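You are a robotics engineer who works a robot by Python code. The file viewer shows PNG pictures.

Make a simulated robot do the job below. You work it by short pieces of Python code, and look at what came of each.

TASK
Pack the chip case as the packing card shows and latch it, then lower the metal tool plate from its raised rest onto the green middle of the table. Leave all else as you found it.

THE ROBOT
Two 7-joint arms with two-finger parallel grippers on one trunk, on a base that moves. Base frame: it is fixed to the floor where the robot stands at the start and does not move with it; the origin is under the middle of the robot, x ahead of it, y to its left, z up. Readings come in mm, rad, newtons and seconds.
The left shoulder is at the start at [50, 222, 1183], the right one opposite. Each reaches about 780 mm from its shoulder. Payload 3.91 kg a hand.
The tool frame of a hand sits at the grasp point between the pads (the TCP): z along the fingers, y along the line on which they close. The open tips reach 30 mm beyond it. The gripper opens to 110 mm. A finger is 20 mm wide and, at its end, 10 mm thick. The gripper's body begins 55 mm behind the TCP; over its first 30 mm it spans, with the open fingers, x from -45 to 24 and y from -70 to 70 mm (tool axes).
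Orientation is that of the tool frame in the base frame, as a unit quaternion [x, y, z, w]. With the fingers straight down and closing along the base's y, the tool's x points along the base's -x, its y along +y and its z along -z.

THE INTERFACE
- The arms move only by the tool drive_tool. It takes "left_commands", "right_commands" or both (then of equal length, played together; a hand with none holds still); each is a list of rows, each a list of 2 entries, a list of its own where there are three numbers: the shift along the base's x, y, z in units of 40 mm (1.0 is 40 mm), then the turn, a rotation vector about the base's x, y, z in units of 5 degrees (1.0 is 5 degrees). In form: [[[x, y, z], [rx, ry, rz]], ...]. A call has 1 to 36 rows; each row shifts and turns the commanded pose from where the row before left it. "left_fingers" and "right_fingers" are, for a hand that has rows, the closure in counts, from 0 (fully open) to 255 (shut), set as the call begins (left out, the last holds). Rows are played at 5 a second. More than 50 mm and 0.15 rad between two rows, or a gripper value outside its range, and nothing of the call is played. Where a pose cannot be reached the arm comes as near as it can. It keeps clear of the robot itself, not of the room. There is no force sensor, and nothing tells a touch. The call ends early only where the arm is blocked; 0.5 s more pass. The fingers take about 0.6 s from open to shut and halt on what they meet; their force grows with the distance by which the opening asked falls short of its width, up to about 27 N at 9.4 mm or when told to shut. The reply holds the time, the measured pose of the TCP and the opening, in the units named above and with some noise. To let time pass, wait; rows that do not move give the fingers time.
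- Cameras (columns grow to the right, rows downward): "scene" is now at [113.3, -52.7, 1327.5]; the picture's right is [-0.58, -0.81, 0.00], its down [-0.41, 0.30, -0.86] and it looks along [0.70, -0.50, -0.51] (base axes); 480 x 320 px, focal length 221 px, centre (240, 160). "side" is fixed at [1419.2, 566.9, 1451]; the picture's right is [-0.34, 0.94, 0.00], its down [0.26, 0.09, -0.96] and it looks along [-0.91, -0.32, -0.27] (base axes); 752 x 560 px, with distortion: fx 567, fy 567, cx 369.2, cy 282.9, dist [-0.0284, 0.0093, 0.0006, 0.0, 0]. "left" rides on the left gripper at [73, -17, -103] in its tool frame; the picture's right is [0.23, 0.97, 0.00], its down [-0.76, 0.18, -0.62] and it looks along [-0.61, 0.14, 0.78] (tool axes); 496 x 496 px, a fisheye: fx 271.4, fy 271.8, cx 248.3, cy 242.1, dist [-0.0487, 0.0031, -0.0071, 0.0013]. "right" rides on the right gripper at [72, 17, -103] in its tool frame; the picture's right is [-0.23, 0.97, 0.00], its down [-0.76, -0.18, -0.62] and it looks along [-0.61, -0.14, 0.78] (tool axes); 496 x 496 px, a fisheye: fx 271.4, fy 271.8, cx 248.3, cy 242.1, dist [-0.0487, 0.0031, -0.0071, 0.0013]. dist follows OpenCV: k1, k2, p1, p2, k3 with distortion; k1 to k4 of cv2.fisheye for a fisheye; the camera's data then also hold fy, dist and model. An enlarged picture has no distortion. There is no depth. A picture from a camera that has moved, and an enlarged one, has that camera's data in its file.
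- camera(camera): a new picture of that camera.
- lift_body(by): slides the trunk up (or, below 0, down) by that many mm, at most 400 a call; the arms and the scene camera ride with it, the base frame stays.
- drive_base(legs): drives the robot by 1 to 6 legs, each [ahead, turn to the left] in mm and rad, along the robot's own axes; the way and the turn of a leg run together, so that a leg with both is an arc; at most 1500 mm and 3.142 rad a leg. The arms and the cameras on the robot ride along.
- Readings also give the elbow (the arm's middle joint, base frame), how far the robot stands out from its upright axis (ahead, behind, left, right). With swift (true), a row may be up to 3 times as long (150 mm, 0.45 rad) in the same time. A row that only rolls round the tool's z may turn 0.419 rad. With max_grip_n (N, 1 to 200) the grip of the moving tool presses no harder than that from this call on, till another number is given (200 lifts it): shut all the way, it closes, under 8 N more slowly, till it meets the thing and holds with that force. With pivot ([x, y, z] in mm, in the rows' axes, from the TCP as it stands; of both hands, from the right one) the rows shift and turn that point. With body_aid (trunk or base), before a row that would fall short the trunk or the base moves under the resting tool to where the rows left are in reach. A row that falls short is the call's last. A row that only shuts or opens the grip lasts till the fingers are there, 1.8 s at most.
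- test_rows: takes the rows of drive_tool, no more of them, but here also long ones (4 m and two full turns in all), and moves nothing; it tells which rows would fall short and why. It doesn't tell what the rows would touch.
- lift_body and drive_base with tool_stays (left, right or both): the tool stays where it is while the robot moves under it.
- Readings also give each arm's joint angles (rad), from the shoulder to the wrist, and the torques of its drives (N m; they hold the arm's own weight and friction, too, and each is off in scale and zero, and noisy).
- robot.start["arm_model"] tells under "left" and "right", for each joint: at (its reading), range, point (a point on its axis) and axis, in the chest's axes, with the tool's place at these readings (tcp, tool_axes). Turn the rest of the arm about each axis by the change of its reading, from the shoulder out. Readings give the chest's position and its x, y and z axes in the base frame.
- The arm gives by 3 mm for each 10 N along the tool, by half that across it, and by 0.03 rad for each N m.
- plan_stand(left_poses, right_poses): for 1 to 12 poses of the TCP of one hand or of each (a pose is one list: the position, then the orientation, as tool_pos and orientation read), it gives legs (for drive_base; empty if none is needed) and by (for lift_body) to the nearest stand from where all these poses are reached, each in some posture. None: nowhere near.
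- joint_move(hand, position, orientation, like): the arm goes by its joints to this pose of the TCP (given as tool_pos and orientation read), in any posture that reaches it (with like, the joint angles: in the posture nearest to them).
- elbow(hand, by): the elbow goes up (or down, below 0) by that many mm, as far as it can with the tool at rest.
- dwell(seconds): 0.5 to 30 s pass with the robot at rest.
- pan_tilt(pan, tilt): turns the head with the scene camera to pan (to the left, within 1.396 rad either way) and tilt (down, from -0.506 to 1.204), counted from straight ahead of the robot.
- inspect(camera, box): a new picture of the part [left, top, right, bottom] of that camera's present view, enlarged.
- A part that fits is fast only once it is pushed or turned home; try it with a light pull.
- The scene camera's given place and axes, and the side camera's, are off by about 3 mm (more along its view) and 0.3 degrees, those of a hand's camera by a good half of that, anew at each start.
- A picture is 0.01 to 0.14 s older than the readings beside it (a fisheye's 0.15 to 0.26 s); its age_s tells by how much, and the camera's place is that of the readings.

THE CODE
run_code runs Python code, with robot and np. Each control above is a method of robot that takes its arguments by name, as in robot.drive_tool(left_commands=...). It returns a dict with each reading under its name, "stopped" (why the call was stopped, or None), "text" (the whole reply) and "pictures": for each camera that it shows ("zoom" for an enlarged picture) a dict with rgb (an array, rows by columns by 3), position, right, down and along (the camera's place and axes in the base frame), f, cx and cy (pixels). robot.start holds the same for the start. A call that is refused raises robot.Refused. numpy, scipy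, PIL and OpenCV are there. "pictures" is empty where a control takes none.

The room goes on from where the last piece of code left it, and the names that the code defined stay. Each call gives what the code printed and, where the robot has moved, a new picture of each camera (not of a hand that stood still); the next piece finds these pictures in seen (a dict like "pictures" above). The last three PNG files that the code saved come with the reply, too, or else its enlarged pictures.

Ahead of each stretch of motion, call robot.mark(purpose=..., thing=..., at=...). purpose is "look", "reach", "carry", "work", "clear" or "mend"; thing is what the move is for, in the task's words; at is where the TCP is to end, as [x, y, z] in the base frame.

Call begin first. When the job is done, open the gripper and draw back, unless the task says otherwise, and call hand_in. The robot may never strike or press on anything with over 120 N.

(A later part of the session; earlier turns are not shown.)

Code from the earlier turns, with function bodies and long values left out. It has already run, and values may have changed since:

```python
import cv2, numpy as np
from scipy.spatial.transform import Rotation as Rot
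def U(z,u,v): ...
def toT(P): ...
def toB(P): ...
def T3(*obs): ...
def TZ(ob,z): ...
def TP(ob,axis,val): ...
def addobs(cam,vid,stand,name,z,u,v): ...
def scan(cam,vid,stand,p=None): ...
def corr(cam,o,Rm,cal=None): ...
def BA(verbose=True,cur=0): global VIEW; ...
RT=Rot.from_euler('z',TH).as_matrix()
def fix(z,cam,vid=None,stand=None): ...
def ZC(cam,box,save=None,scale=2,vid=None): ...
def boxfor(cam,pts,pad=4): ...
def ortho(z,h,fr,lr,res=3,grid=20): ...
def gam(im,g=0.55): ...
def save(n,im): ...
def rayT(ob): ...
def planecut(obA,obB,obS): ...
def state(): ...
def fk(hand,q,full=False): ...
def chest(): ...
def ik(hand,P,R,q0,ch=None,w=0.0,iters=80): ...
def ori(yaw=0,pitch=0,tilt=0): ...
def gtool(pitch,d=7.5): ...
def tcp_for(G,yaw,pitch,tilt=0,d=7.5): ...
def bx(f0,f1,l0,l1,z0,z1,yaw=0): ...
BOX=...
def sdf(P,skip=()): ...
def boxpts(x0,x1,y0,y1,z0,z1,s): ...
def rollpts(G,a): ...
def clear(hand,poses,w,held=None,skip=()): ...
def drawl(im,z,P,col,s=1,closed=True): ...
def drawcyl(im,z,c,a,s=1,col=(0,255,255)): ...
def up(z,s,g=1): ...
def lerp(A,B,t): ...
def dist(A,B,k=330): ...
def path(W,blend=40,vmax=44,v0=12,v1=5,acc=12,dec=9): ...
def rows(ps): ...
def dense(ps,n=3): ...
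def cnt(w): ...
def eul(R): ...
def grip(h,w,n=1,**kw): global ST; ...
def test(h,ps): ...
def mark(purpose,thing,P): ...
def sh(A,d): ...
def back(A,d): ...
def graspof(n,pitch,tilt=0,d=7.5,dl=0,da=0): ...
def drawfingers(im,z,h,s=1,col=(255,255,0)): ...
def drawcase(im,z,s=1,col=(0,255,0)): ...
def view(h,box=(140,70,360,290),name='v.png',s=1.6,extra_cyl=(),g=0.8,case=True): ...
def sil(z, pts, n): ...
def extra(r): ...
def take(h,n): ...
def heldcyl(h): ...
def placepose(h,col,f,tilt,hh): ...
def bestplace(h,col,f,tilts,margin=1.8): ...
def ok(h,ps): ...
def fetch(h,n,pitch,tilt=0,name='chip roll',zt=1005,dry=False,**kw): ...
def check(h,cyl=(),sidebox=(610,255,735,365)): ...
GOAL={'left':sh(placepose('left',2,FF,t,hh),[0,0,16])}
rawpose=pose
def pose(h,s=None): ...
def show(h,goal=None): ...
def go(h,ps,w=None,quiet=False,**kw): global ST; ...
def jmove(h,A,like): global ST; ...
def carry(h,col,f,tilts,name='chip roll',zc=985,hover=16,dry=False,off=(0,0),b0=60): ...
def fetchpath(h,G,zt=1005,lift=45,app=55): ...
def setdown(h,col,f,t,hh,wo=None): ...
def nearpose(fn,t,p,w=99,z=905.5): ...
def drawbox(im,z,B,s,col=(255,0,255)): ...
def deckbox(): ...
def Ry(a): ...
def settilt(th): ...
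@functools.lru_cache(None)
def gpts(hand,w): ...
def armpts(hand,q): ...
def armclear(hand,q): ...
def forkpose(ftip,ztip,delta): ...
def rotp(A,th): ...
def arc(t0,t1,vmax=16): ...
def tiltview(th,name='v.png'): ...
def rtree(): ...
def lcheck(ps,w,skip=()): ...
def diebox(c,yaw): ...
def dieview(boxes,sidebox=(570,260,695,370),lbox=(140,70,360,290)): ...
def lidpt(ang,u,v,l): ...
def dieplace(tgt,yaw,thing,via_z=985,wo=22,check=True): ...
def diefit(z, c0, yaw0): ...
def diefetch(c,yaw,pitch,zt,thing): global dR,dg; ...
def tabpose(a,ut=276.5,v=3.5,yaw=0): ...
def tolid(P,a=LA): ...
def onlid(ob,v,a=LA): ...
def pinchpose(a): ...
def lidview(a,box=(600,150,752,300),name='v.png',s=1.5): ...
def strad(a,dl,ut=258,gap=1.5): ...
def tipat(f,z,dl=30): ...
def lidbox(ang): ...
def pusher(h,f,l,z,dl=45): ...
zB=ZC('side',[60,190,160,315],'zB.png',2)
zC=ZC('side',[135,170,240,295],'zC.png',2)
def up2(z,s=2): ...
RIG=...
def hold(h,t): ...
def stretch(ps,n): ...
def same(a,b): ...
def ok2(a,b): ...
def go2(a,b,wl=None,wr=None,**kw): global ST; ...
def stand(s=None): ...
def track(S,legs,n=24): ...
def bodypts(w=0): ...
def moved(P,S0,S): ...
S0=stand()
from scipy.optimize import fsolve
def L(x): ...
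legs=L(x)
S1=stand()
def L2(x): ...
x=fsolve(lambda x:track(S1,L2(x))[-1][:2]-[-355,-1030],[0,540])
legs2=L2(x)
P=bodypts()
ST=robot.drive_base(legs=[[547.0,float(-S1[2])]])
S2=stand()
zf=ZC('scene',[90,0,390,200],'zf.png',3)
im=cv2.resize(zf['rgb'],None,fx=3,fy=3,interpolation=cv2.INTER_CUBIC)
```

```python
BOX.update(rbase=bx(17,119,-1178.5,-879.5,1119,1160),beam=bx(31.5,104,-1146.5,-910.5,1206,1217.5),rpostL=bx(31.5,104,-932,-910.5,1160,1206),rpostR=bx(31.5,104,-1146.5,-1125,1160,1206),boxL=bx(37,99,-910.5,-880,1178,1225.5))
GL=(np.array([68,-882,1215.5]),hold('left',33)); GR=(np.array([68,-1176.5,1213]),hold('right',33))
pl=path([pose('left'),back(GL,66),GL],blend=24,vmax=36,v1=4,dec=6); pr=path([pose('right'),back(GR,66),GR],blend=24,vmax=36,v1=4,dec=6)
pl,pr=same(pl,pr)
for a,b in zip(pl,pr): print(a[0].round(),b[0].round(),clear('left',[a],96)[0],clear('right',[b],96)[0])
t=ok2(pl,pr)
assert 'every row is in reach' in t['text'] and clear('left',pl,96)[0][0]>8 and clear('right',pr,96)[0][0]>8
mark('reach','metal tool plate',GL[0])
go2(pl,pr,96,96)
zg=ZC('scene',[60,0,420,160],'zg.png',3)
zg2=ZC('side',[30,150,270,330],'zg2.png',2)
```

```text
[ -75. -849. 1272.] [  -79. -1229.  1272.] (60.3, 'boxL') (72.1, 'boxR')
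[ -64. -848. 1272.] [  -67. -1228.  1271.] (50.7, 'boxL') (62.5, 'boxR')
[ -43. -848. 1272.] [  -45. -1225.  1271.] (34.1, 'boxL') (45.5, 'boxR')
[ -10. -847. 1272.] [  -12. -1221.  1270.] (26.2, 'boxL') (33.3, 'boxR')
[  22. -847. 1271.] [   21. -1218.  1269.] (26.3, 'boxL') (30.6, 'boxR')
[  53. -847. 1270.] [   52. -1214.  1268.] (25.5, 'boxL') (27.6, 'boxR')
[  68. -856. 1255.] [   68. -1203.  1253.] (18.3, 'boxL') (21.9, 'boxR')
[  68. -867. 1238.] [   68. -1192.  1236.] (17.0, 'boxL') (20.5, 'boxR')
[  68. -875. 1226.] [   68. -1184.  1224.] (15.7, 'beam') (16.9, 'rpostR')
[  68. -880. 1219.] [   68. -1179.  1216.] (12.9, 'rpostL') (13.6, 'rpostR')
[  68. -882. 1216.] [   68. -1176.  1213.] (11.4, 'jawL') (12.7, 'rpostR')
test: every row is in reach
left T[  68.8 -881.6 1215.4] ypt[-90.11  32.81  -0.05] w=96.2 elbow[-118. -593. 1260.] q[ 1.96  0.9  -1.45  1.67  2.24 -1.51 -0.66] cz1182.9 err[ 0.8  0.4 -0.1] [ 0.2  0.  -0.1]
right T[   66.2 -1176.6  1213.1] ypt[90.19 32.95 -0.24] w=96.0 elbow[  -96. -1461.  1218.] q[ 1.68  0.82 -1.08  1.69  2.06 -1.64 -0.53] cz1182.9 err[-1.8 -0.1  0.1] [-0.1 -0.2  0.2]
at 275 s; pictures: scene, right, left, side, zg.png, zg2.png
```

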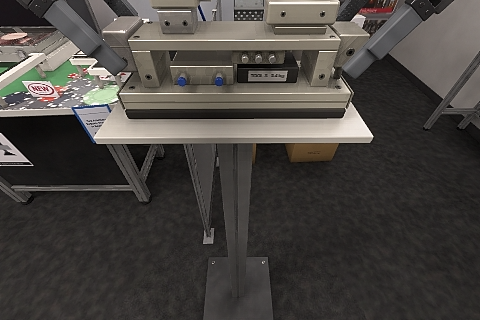

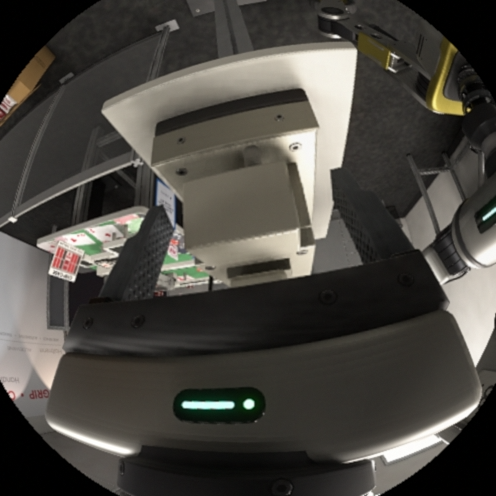

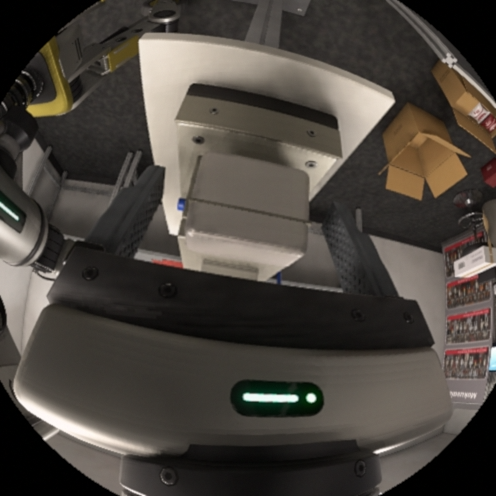

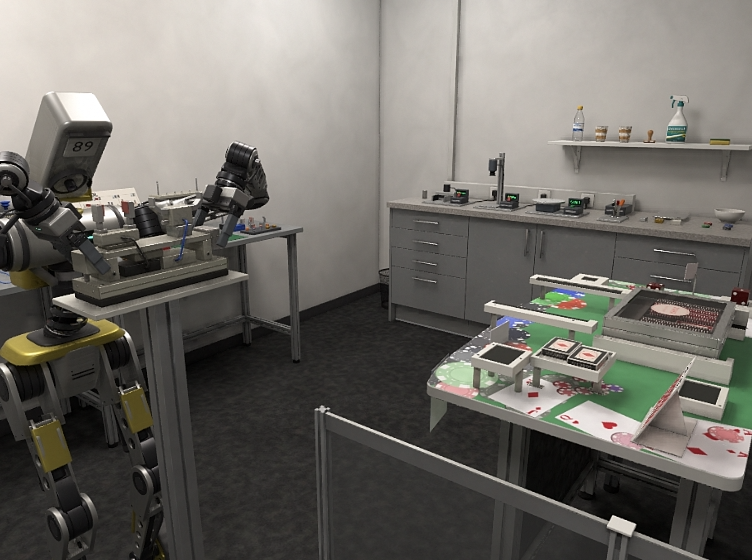

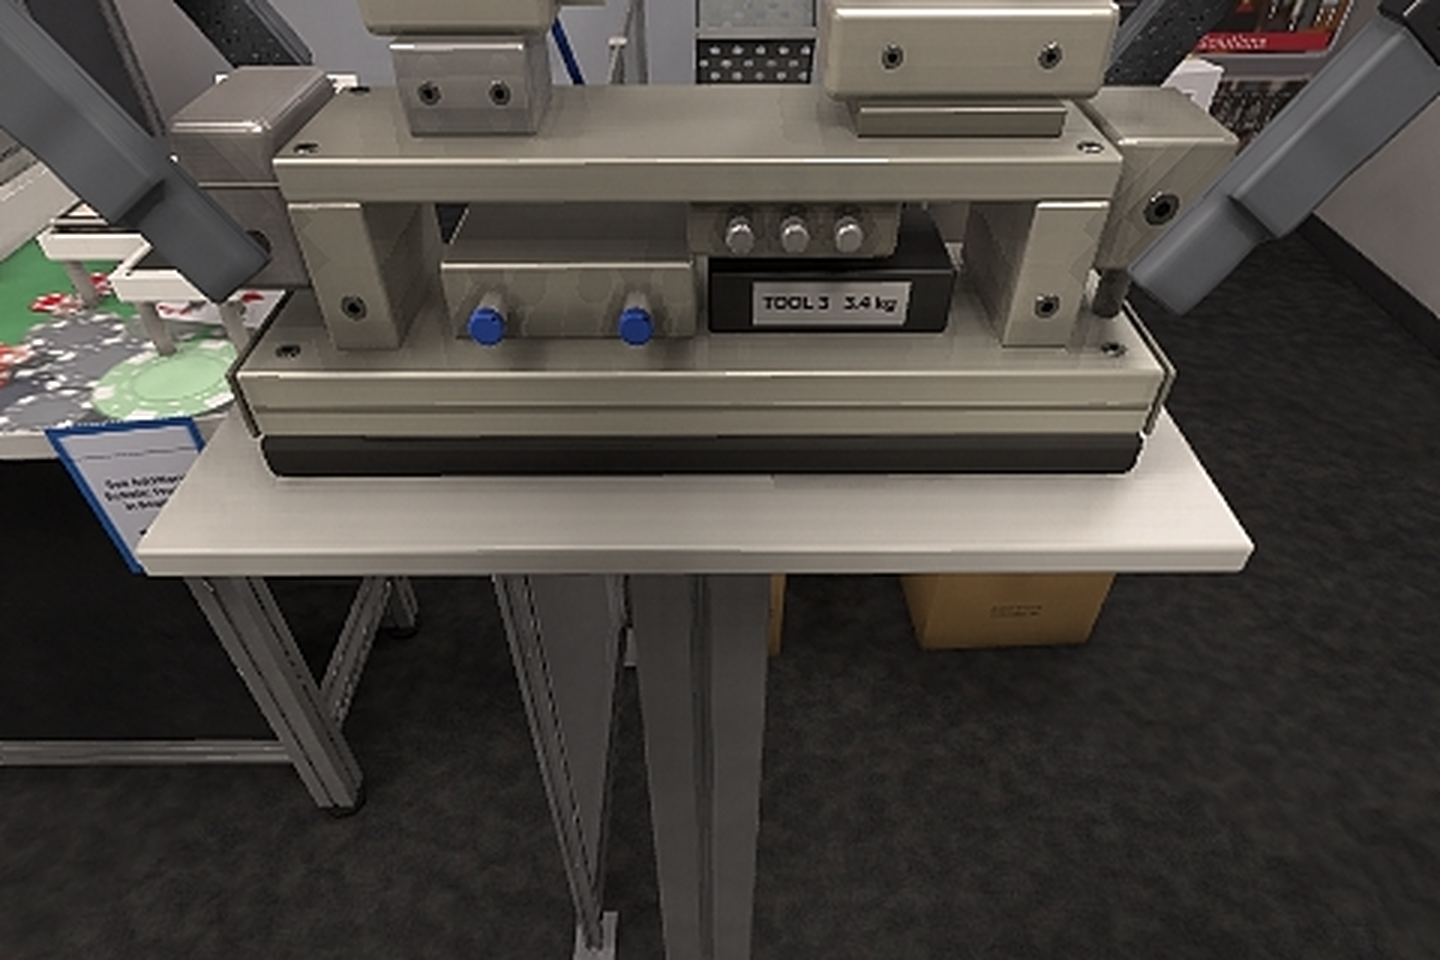

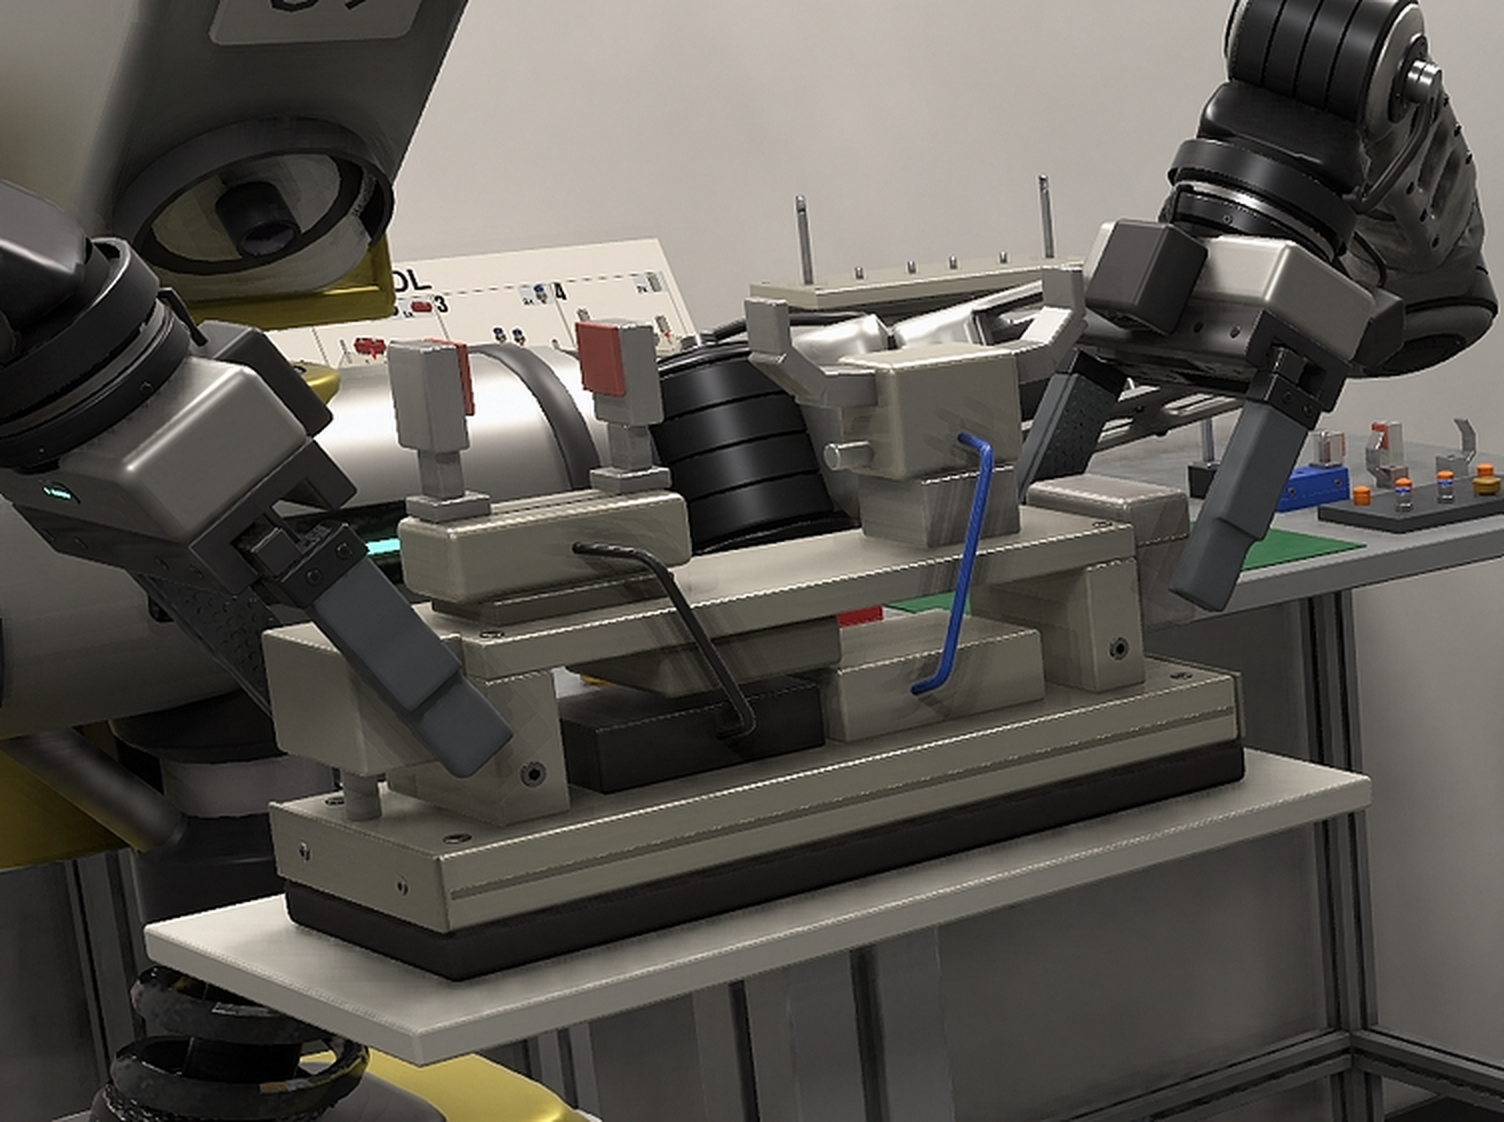

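```python
Z0=[[[0,0,0],[0,0,0]]]
tq0={h:np.array(ST[h+'_joint torques']) for h in ('left','right')}
ST=robot.drive_tool(left_commands=Z0,right_commands=Z0,left_fingers=255,right_fingers=255); extra(ST)
show('left',GL); show('right',GR)
zg=ZC('scene',[60,0,420,160],'zg.png',3)
hl0=ZC('left',[120,80,380,300],None); hr0=ZC('right',[120,80,380,300],None)
save('hh.png',np.hstack([up2(hl0,1.5),up2(hr0,1.5)]))
```

```text
left T[  68.9 -881.6 1215.5] ypt[-90.11  32.81  -0.05] w=59.9 elbow[-118. -593. 1260.] q[ 1.96  0.9  -1.45  1.67  2.24 -1.51 -0.66] cz1182.9 err[0.9 0.4 0. ] [ 0.2  0.  -0.1]
right T[   68.8 -1175.2  1212.6] ypt[90.11 32.92 -0.1 ] w=53.9 elbow[  -96. -1461.  1218.] q[ 1.68  0.81 -1.08  1.68  2.06 -1.64 -0.53] cz1182.9 err[ 0.8  1.3 -0.4] [-0.1 -0.1  0.1]
at 277 s; pictures: scene, right, left, side, zg.png, hh.png
```

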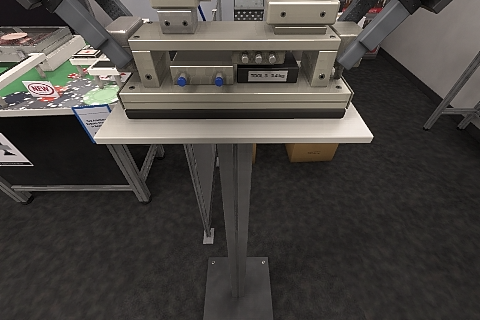

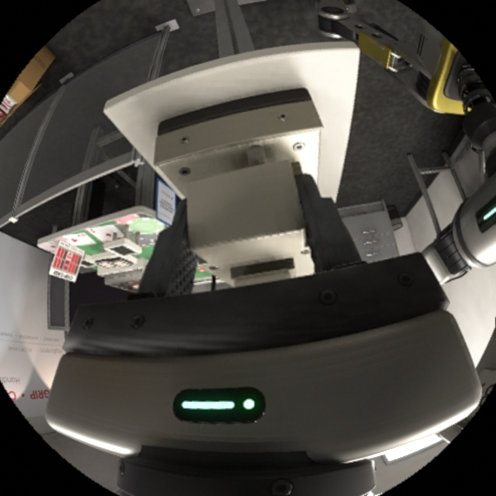

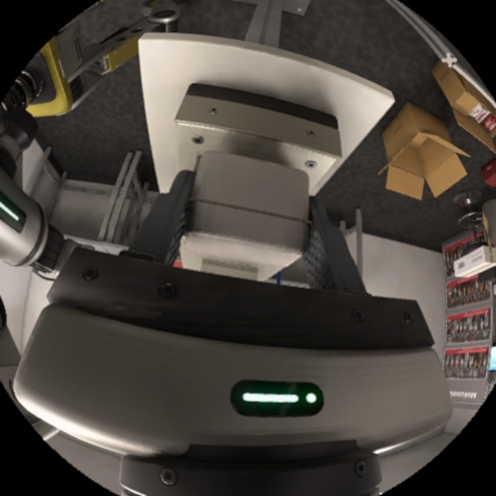

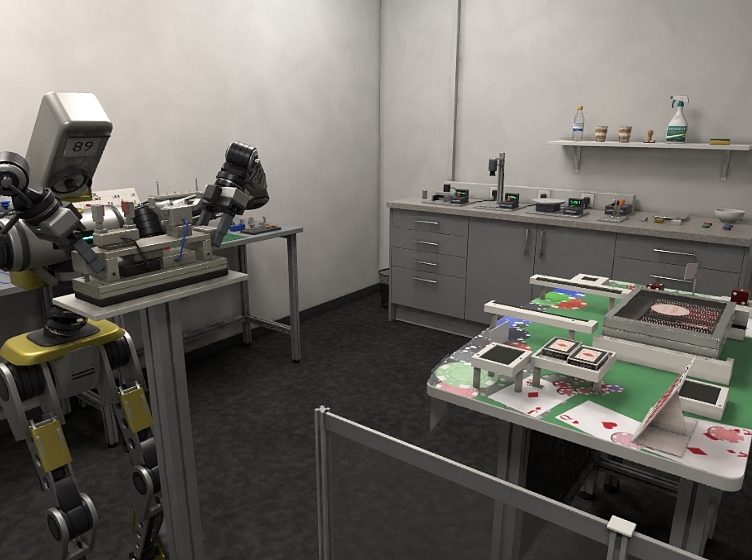

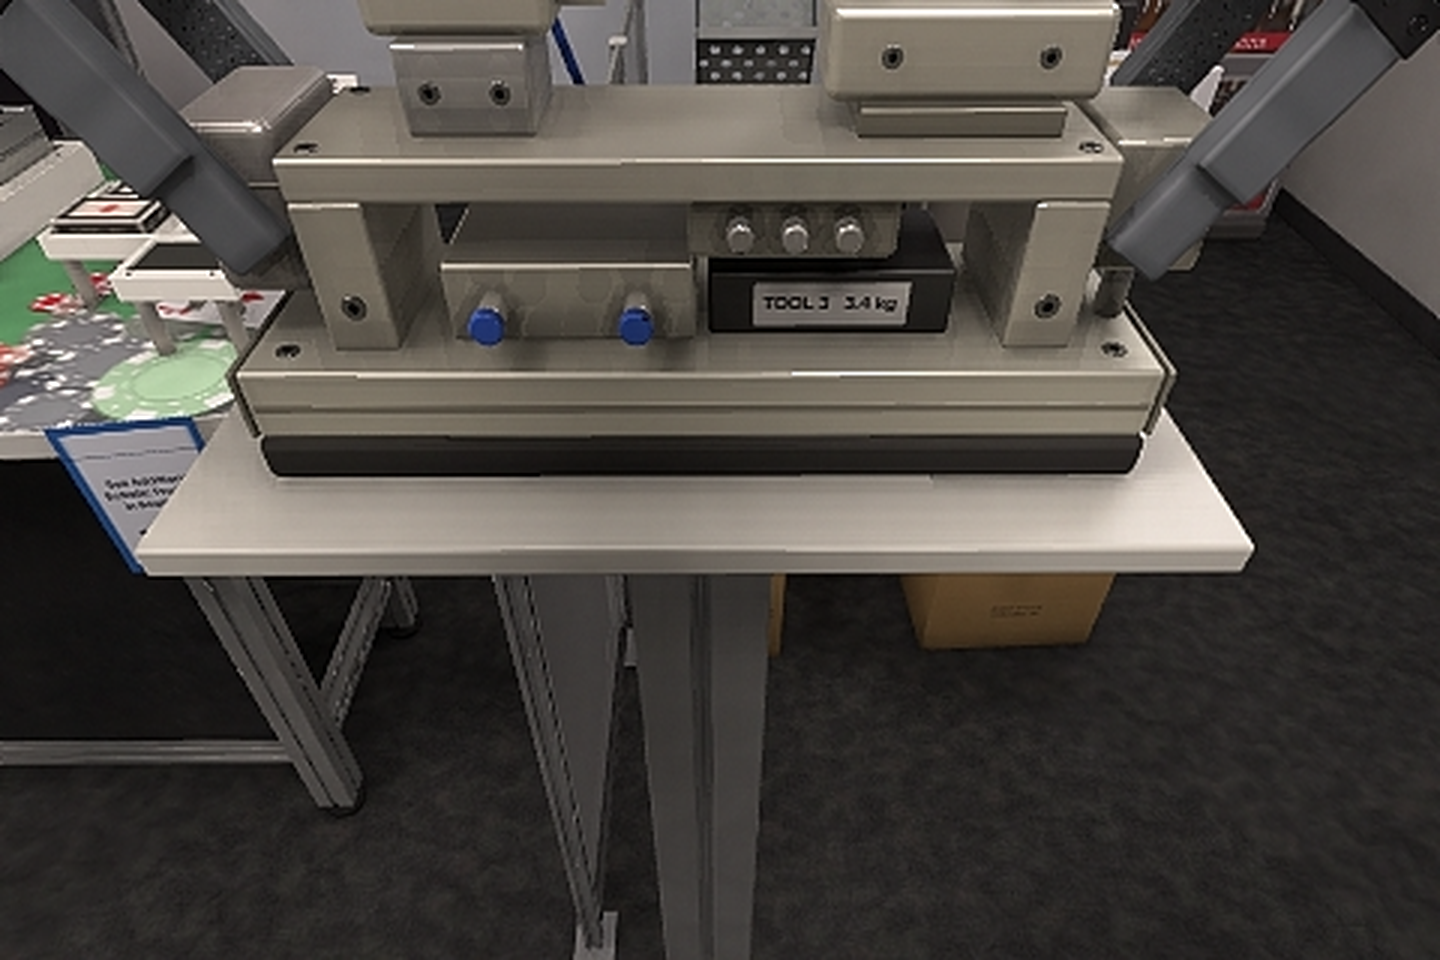

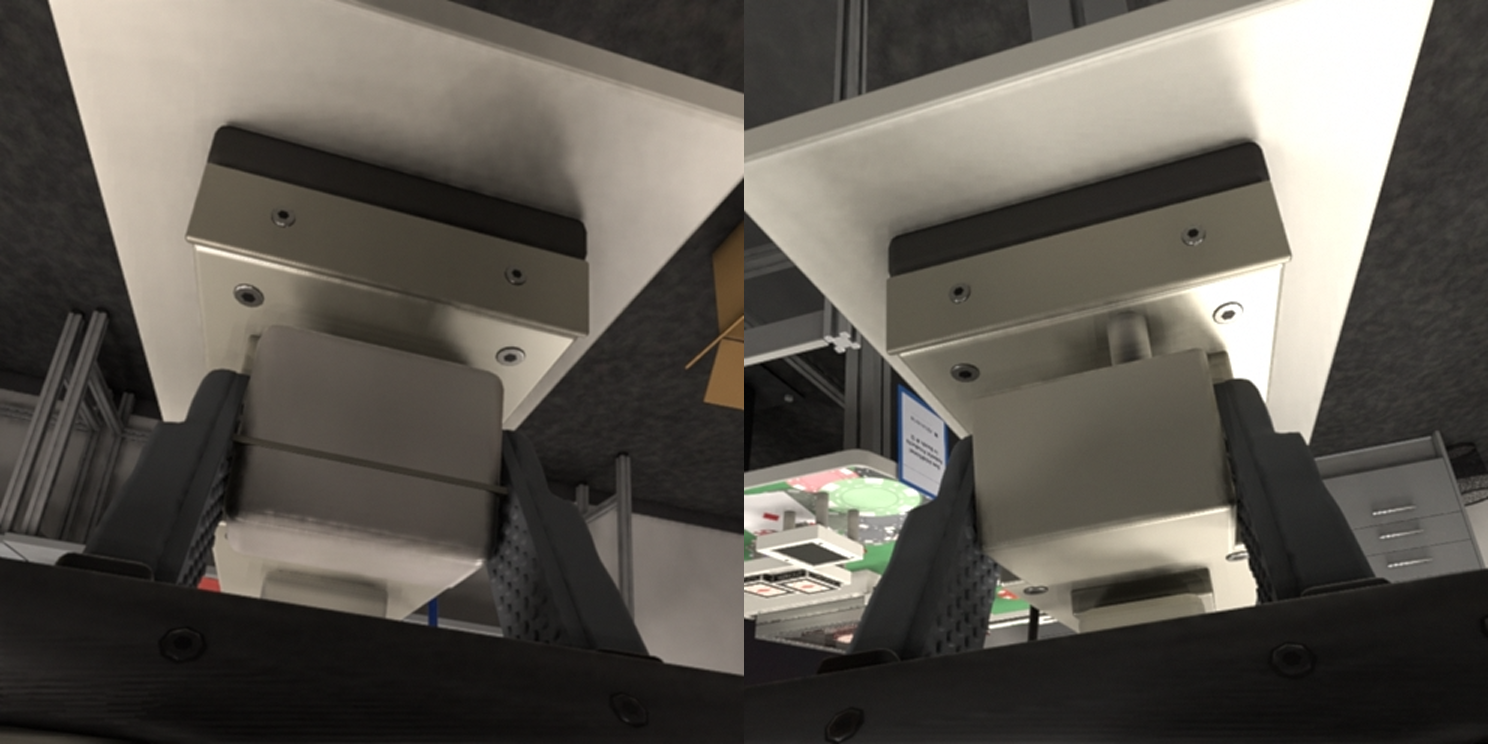

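```python
def both(ds,**kw):
    global ST
    r=[[list(map(float,RT@np.array(d,float)/40)),[0,0,0]] for d in ds]
    ST=robot.drive_tool(left_commands=r,right_commands=r,**kw); bad=extra(ST); show('left'); show('right'); return bad
ST0=ST
mark('carry','metal tool plate',GL[0]+[0,0,24])
both([[0,0,z] for z in (2,3,4,5,5,3,2)])
for h in ('left','right'): print(h,np.round(np.array(ST[h+'_joint torques'])-tq0[h],2))
zg=ZC('scene',[60,0,420,160],'zg.png',3)
hl1=ZC('left',[120,80,380,300],None); hr1=ZC('right',[120,80,380,300],None)
save('hh.png',np.hstack([up2(hl1,1.5),up2(hr1,1.5)]))
def slip(a,b,pts):
    g=lambda z:cv2.cvtColor(z['rgb'],cv2.COLOR_RGB2GRAY).astype(np.float32)
    A,B=g(a),g(b); out=[]
    for u,v in pts:
        u,v=int(u),int(v); T=A[v-14:v+15,u-14:u+15]; m=cv2.matchTemplate(B[v-54:v+55,u-54:u+55],T,cv2.TM_CCOEFF_NORMED); _,c,_,(x,y)=cv2.minMaxLoc(m)
        dx=dy=0
        if 0<x<80 and 0<y<80:
            dx=.5*(m[y,x-1]-m[y,x+1])/(m[y,x-1]-2*m[y,x]+m[y,x+1]); dy=.5*(m[y-1,x]-m[y+1,x])/(m[y-1,x]-2*m[y,x]+m[y+1,x])
        out.append((round(float(x-40+dx),1),round(float(y-40+dy),1),round(c,2)))
    return out
PL=np.array([(283,216),(516,274),(248,295),(510,356)])/1.5; PR=(np.array([(960,292),(1193,235),(964,372),(1227,313)])-[744,0])/1.5
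print(slip(hl0,hl1,PL),slip(hr0,hr1,PR),hl0['f'])
```

```text
left T[  70.  -881.  1239.1] ypt[-90.52  32.75  -0.18] w=59.9 elbow[-115. -601. 1270.] q[ 1.99  0.87 -1.42  1.62  2.26 -1.57 -0.65] cz1184.0
right T[   67.9 -1175.2  1236.7] ypt[89.45 32.93  0.1 ] w=54.1 elbow[  -91. -1454.  1232.] q[ 1.73  0.78 -1.06  1.64  2.08 -1.69 -0.5 ] cz1184.0
left [ 5.53  1.76  4.76 -2.13  0.74  2.18  0.28]
right [ 6.35 -0.39  4.58 -0.85  1.03  1.25 -0.26]
[(-0.0, -0.3, 0.87), (-0.2, -0.1, 0.93), (-0.1, -0.3, 0.97), (-0.2, -0.1, 0.99)] [(-0.2, 0.1, 0.96), (-0.6, -0.2, 0.9), (-0.2, 0.2, 0.99), (-0.4, -0.3, 0.95)] 393.1
at 279 s; pictures: scene, right, left, side, zg.png, hh.png
```

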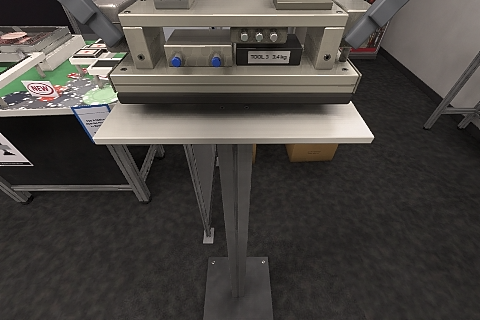

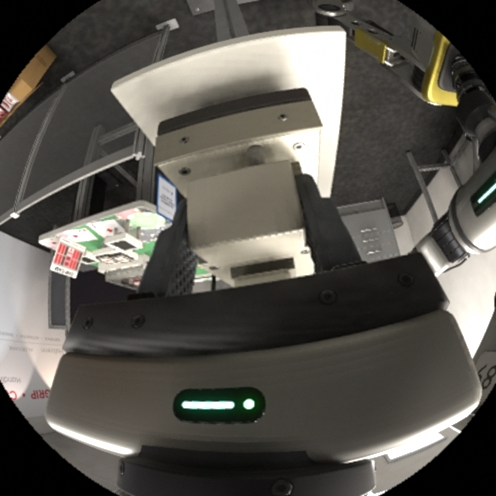

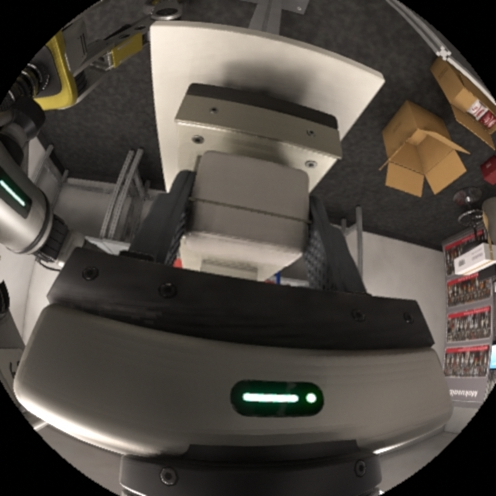

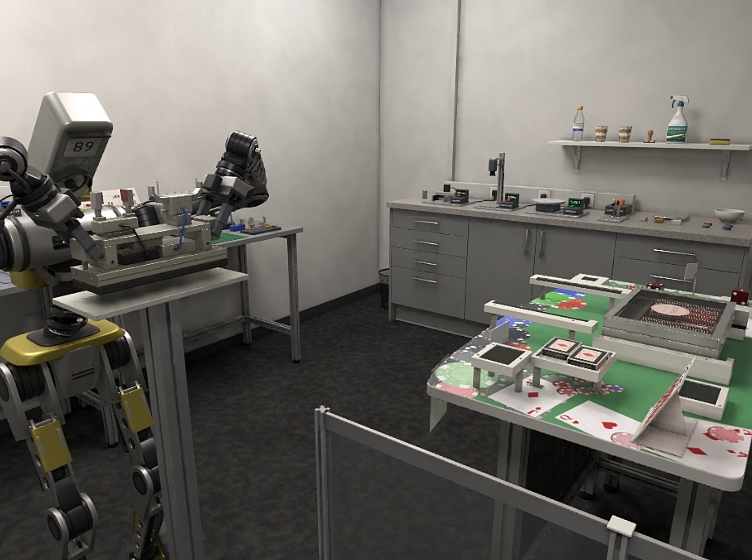

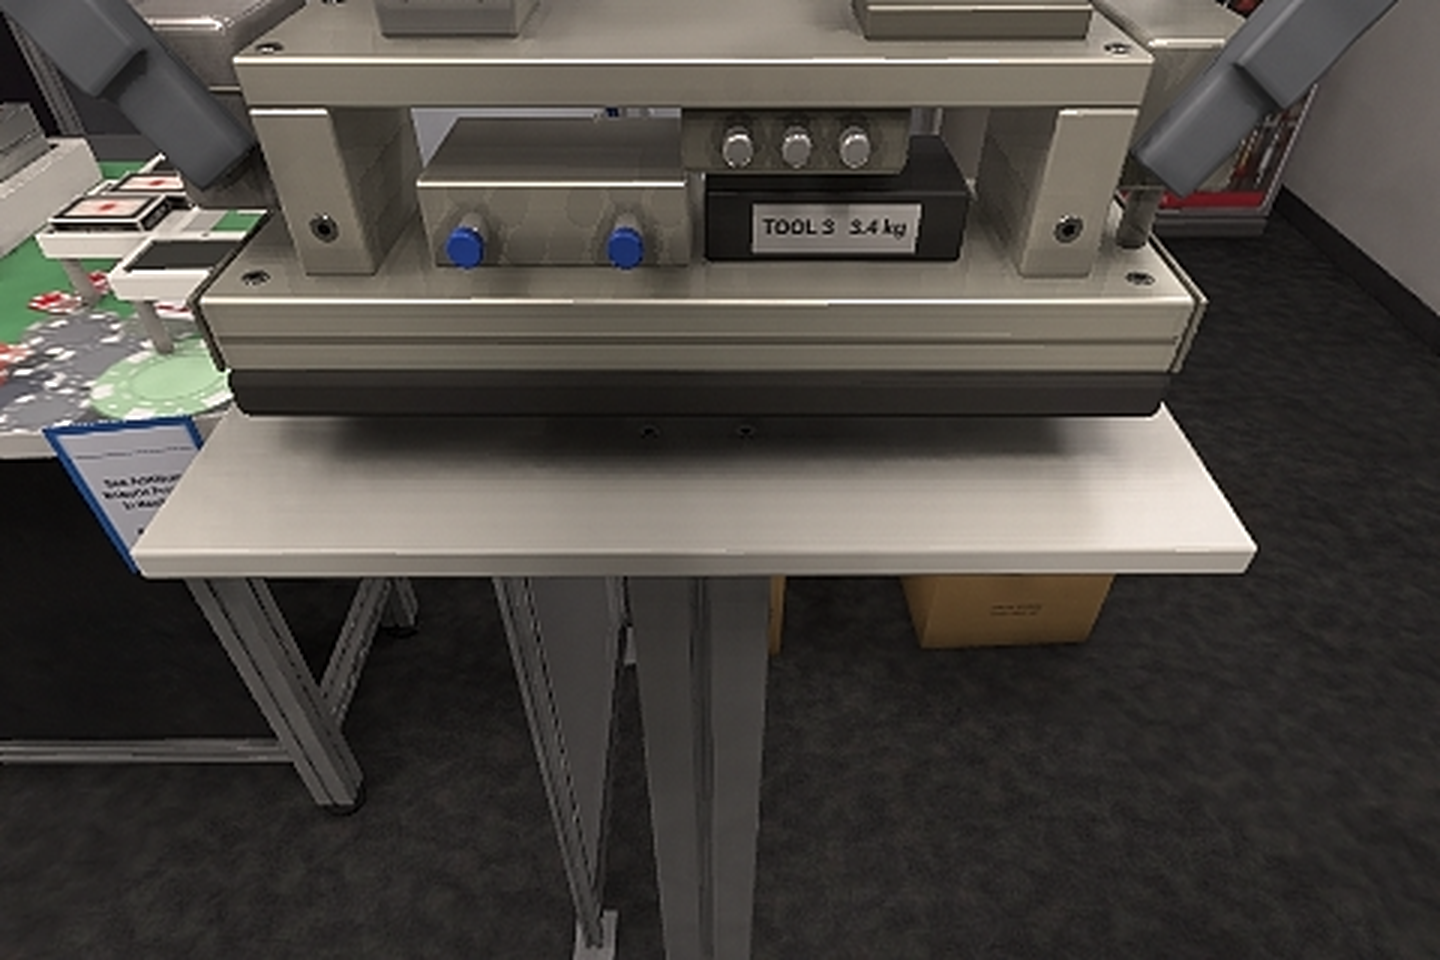

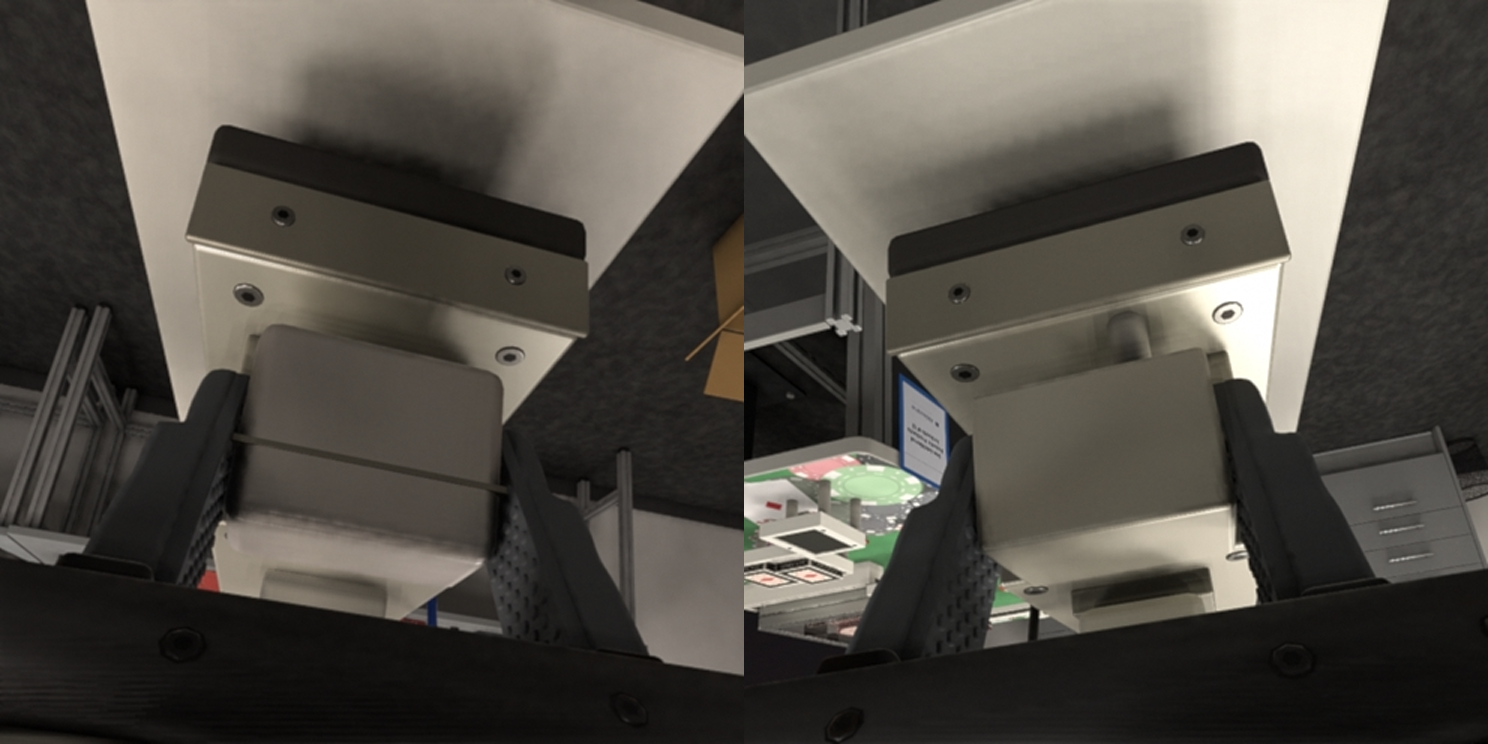

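```python
RC0=np.array([68.5,-1031.5,1119.])
mid0=(rawpose('left',ST0)[0]+rawpose('right',ST0)[0])/2
print('mid0',mid0,RC0-mid0)
RIGB={k:BOX.pop(k) for k in RIG if k!='ped'}
RP=np.vstack([boxpts(*(np.c_[c-h,c+h].ravel()),6) for c,h,R in RIGB.values()])
def rigpose(s=None):
    a,b=rawpose('left',s)[0],rawpose('right',s)[0]; a0,b0=rawpose('left',ST0)[0],rawpose('right',ST0)[0]
    yaw=np.arctan2(-(a-b)[0],(a-b)[1])-np.arctan2(-(a0-b0)[0],(a0-b0)[1]); R=Rot.from_euler('z',yaw).as_matrix()
    return (a+b)/2+R@(RC0-mid0),yaw
def rigpts(C,yaw): return (RP-RC0)@Rot.from_euler('z',yaw).as_matrix().T+C
C,yw=rigpose(); S2=stand(); print(C,np.degrees(yw),S2)
rel=Rot.from_euler('z',-S2[2]).as_matrix()@(C-[S2[0],S2[1],0]); ryaw=yw-S2[2]; print(rel,ryaw)
TG=np.array([664-rel[0],0-rel[1],-ryaw]); print('stand goal',TG)
a1=np.radians(80)
def L(x): return [[-220*a1,a1-S2[2]],[x[0],0],[420*(a1-TG[2]),TG[2]-a1],[x[1],0]]
x=fsolve(lambda x:track(S2,L(x))[-1][:2]-TG[:2],[800,200]); legs=L(x); print(np.round(legs,3))
P=bodypts(60); Q=rigpts(C,yw)[::5]
for S in track(S2,legs)[::4]: print(np.round(S,2),sdf(moved(P,S2,S)),sdf(moved(Q,S2,S)),round(moved(P,S2,S)[:,0].min()),'plate',round(float(np.hypot(max(0,-105-S[0]),max(0,S[1]+850,-1200-S[1])))))
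```

```text
mid0 [   68.855 -1028.408  1214.05 ] [ -0.355  -3.092 -95.05 ]
[   68.595 -1031.199  1142.85 ] -0.3650641517144241 [ -358.607 -1037.198    -0.005]
[ 427.169    8.007 1142.85 ] -0.001671571428416876
stand goal [236.831  -8.007   0.002]
[[-307.178    1.401]
 [ 876.184    0.   ]
 [ 585.729   -1.395]
 [ 247.307    0.   ]]
[ -358.61 -1037.2     -0.  ] (87.0, 'ped') (23.9, 'ped') -359 plate 254
[ -409.37 -1042.91     0.23] (87.0, 'ped') (23.9, 'ped') -460 plate 304
[ -457.44 -1060.21     0.46] (87.0, 'ped') (23.9, 'ped') -557 plate 352
[ -500.2  -1088.17     0.7 ] (61.5, 'ped') (34.3, 'ped') -643 plate 395
[ -535.33 -1125.26     0.93] (56.6, 'ped') (122.2, 'ped') -785 plate 430
[ -560.93 -1169.47     1.16] (72.3, 'ped') (232.7, 'ped') -917 plate 456
[ -575.6  -1218.41     1.4 ] (109.8, 'ped') (344.2, 'ped') -1019 plate 471
[ -550.24 -1074.6      1.4 ] (88.7, 'ped') (349.1, 'ped') -993 plate 445
[-524.88 -930.78    1.4 ] (123.3, 'ped') (400.1, 'ped') -968 plate 420
[-499.53 -786.97    1.4 ] (191.2, 'ped') (490.8, 'ped') -943 plate 400
[-474.17 -643.16    1.4 ] (278.5, 'ped') (603.7, 'ped') -917 plate 423
[-448.81 -499.35    1.4 ] (378.5, 'ped') (700.2, 'railR') -892 plate 491
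[-423.45 -355.54    1.4 ] (447.1, 'railR') (671.3, 'railL') -866 plate 588
[-395.53 -262.21    1.16] (405.0, 'railR') (551.5, 'railL') -752 plate 656
[-346.85 -177.82    0.93] (364.2, 'railR') (435.1, 'railL') -597 plate 714
[-280.05 -106.92    0.7 ] (332.2, 'railR') (335.1, 'railL') -423 plate 763
[-198.71  -53.31    0.47] (319.5, 'railR') (274.1, 'railL') -299 plate 802
[-107.22  -19.88    0.23] (296.3, 'railL') (222.4, 'railL') -159 plate 830
[-10.48  -8.42   0.  ] (268.1, 'railR') (204.2, 'railR') -11 plate 842
[30.74 -8.35  0.  ] (268.1, 'railR') (204.2, 'railR') 30 plate 842
[71.96 -8.28  0.  ] (268.1, 'railR') (204.2, 'railR') 71 plate 842
[113.18  -8.21   0.  ] (268.1, 'railR') (204.2, 'railR') 113 plate 842
[154.39  -8.14   0.  ] (265.1, 'railR') (204.2, 'railR') 154 plate 842
[195.61  -8.08   0.  ] (245.5, 'railR') (203.7, 'lid') 195 plate 842
[236.83  -8.01   0.  ] (227.5, 'railR') (190.5, 'lid') 236 plate 842
at 279 s; pictures: none, as the robot has not moved
```

```python
mark('carry','metal tool plate',[664,150,1239])
ST=robot.drive_base(legs=[[float(a),float(b)] for a,b in legs[:2]]); extra(ST); GOAL['left']=GOAL['right']=None
S3=stand(); print(S3,track(S2,legs[:2])[-1]); show('left'); show('right')
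hl2=ZC('left',[120,80,380,300],None); hr2=ZC('right',[120,80,380,300],None)
print(slip(hl0,hl2,PL),slip(hr0,hr2,PR))
def L2(x): return [[x[0],TG[2]-S3[2]],[x[1],0]]
x=fsolve(lambda x:track(S3,L2(x))[-1][:2]-TG[:2],[580,240]); legs2=L2(x); print(np.round(legs2,3))
```

```text
NOTE None ['cut short: leg 1']
[-422.943 -333.786    1.407] [-423.452 -355.536    1.396]
left T[-503.1  115.4 1238.7] ypt[-9.92 32.9  -0.39] w=60.1 elbow[-814.  -20. 1270.] q[ 1.98  0.87 -1.42  1.62  2.26 -1.57 -0.65] cz1187.7
right T[-214.3   64.1 1236.7] ypt[170.02  32.91   0.32] w=54.1 elbow[  37. -138. 1228.] q[ 1.73  0.79 -1.06  1.65  2.08 -1.68 -0.5 ] cz1187.7
[(-0.2, -1.1, 0.77), (0.4, -2.9, 0.56), (0.3, -1.1, 0.94), (0.3, -0.6, 0.8)] [(0.1, -0.1, 0.84), (-0.2, -0.7, 0.86), (0.3, -0.0, 0.89), (-0.2, -0.6, 0.65)]
[[546.096  -1.406]
 [277.043   0.   ]]
at 287 s; pictures: scene, right, left, side, 503_zoom.png, 504_zoom.png
```

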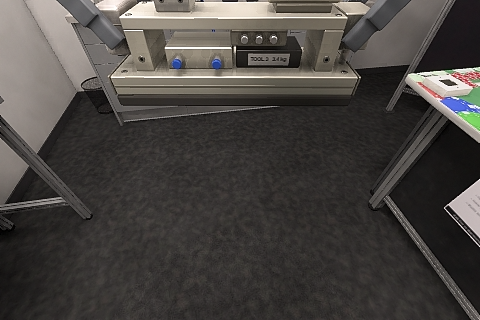

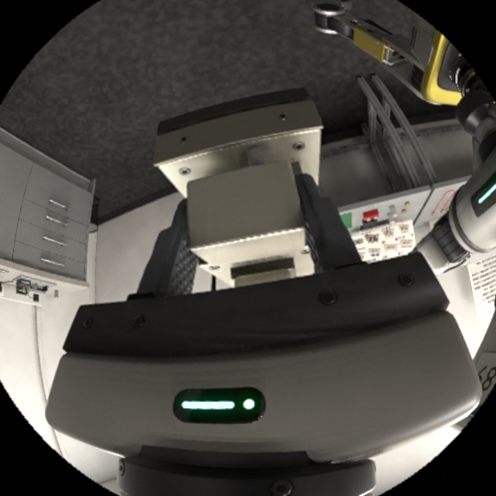

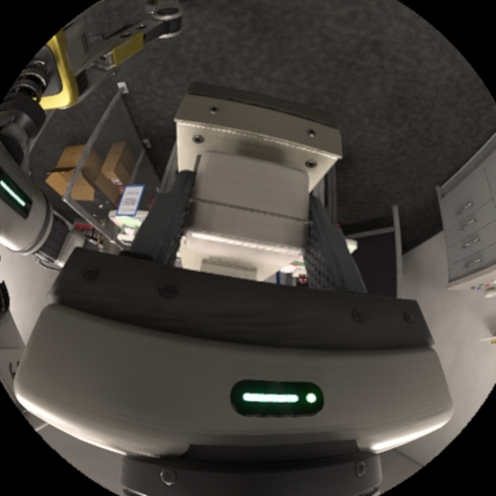

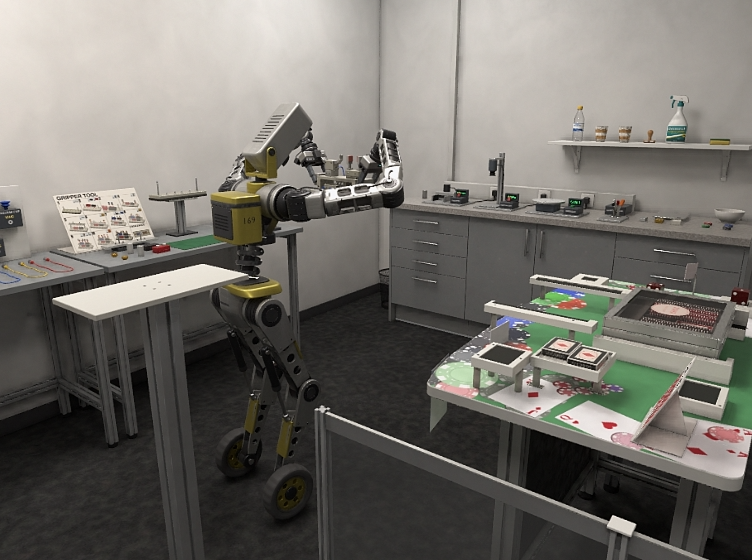

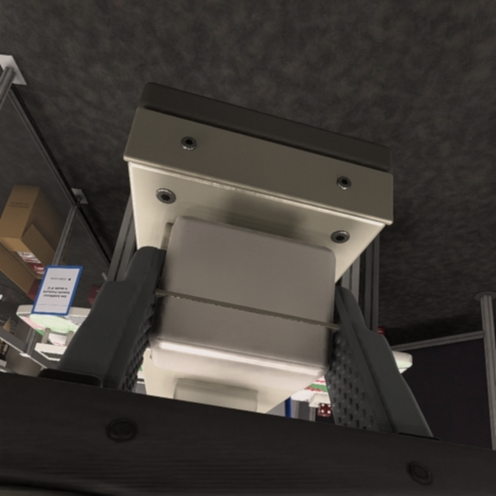

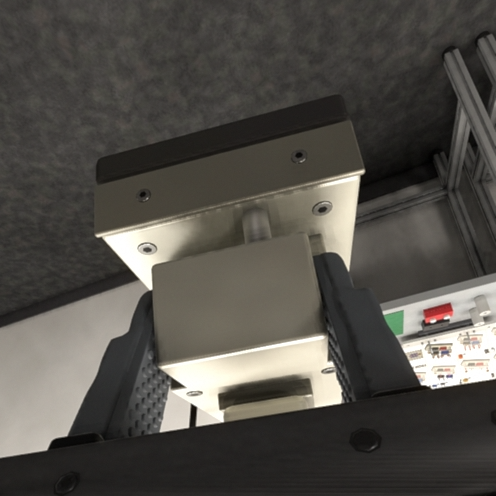

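```python
ST=robot.drive_base(legs=[[float(a),float(b)] for a,b in legs2]); extra(ST)
S4=stand(); print(S4,TG); show('left'); show('right')
hl2=ZC('left',[120,80,380,300],None); hr2=ZC('right',[120,80,380,300],None)
print(slip(hl0,hl2,PL),slip(hr0,hr2,PR))
C,yw=rigpose(); print(C,np.degrees(yw))
zt=ZC('scene',[60,0,420,320],'zt.png',3)
im=cv2.resize(zt['rgb'],None,fx=3,fy=3,interpolation=cv2.INTER_CUBIC)
def drawrig(im,z,s,C,yw,ks=('rbase','boxL','boxR')):
    R=Rot.from_euler('z',yw).as_matrix()
    for k in ks:
        c,h,_=RIGB[k]; drawbox(im,z,(R@(c-RC0)+C,h,R),s,(0,255,255))
for k in ('railL','railR','latchL','latchR'): drawbox(im,zt,BOX[k],3)
drawrig(im,zt,3,C,yw)
save('zt.png',im)
```

```text
NOTE None ['cut short: leg 1']
[232.708 -24.394  -0.023] [236.831  -8.007   0.002]
left T[ 664.1  125.  1239.6] ypt[-91.52  32.98  -0.69] w=60.1 elbow[ 483.  412. 1269.] q[ 1.98  0.87 -1.42  1.62  2.26 -1.57 -0.65] cz1186.2
right T[ 655.2 -169.7 1236. ] ypt[88.33 32.93  0.43] w=54.1 elbow[ 493. -448. 1229.] q[ 1.73  0.79 -1.06  1.65  2.08 -1.69 -0.5 ] cz1186.2
[(-0.2, -0.9, 0.83), (-0.0, -0.3, 0.73), (-0.2, -1.0, 0.99), (-0.1, -0.4, 0.78)] [(0.0, 0.0, 0.89), (-0.4, -0.5, 0.89), (-0.0, 0.2, 0.91), (0.3, -0.6, 0.63)]
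[ 659.204  -25.461 1142.75 ] -1.7055169159667094
at 293 s; pictures: scene, right, left, side, zt.png
```

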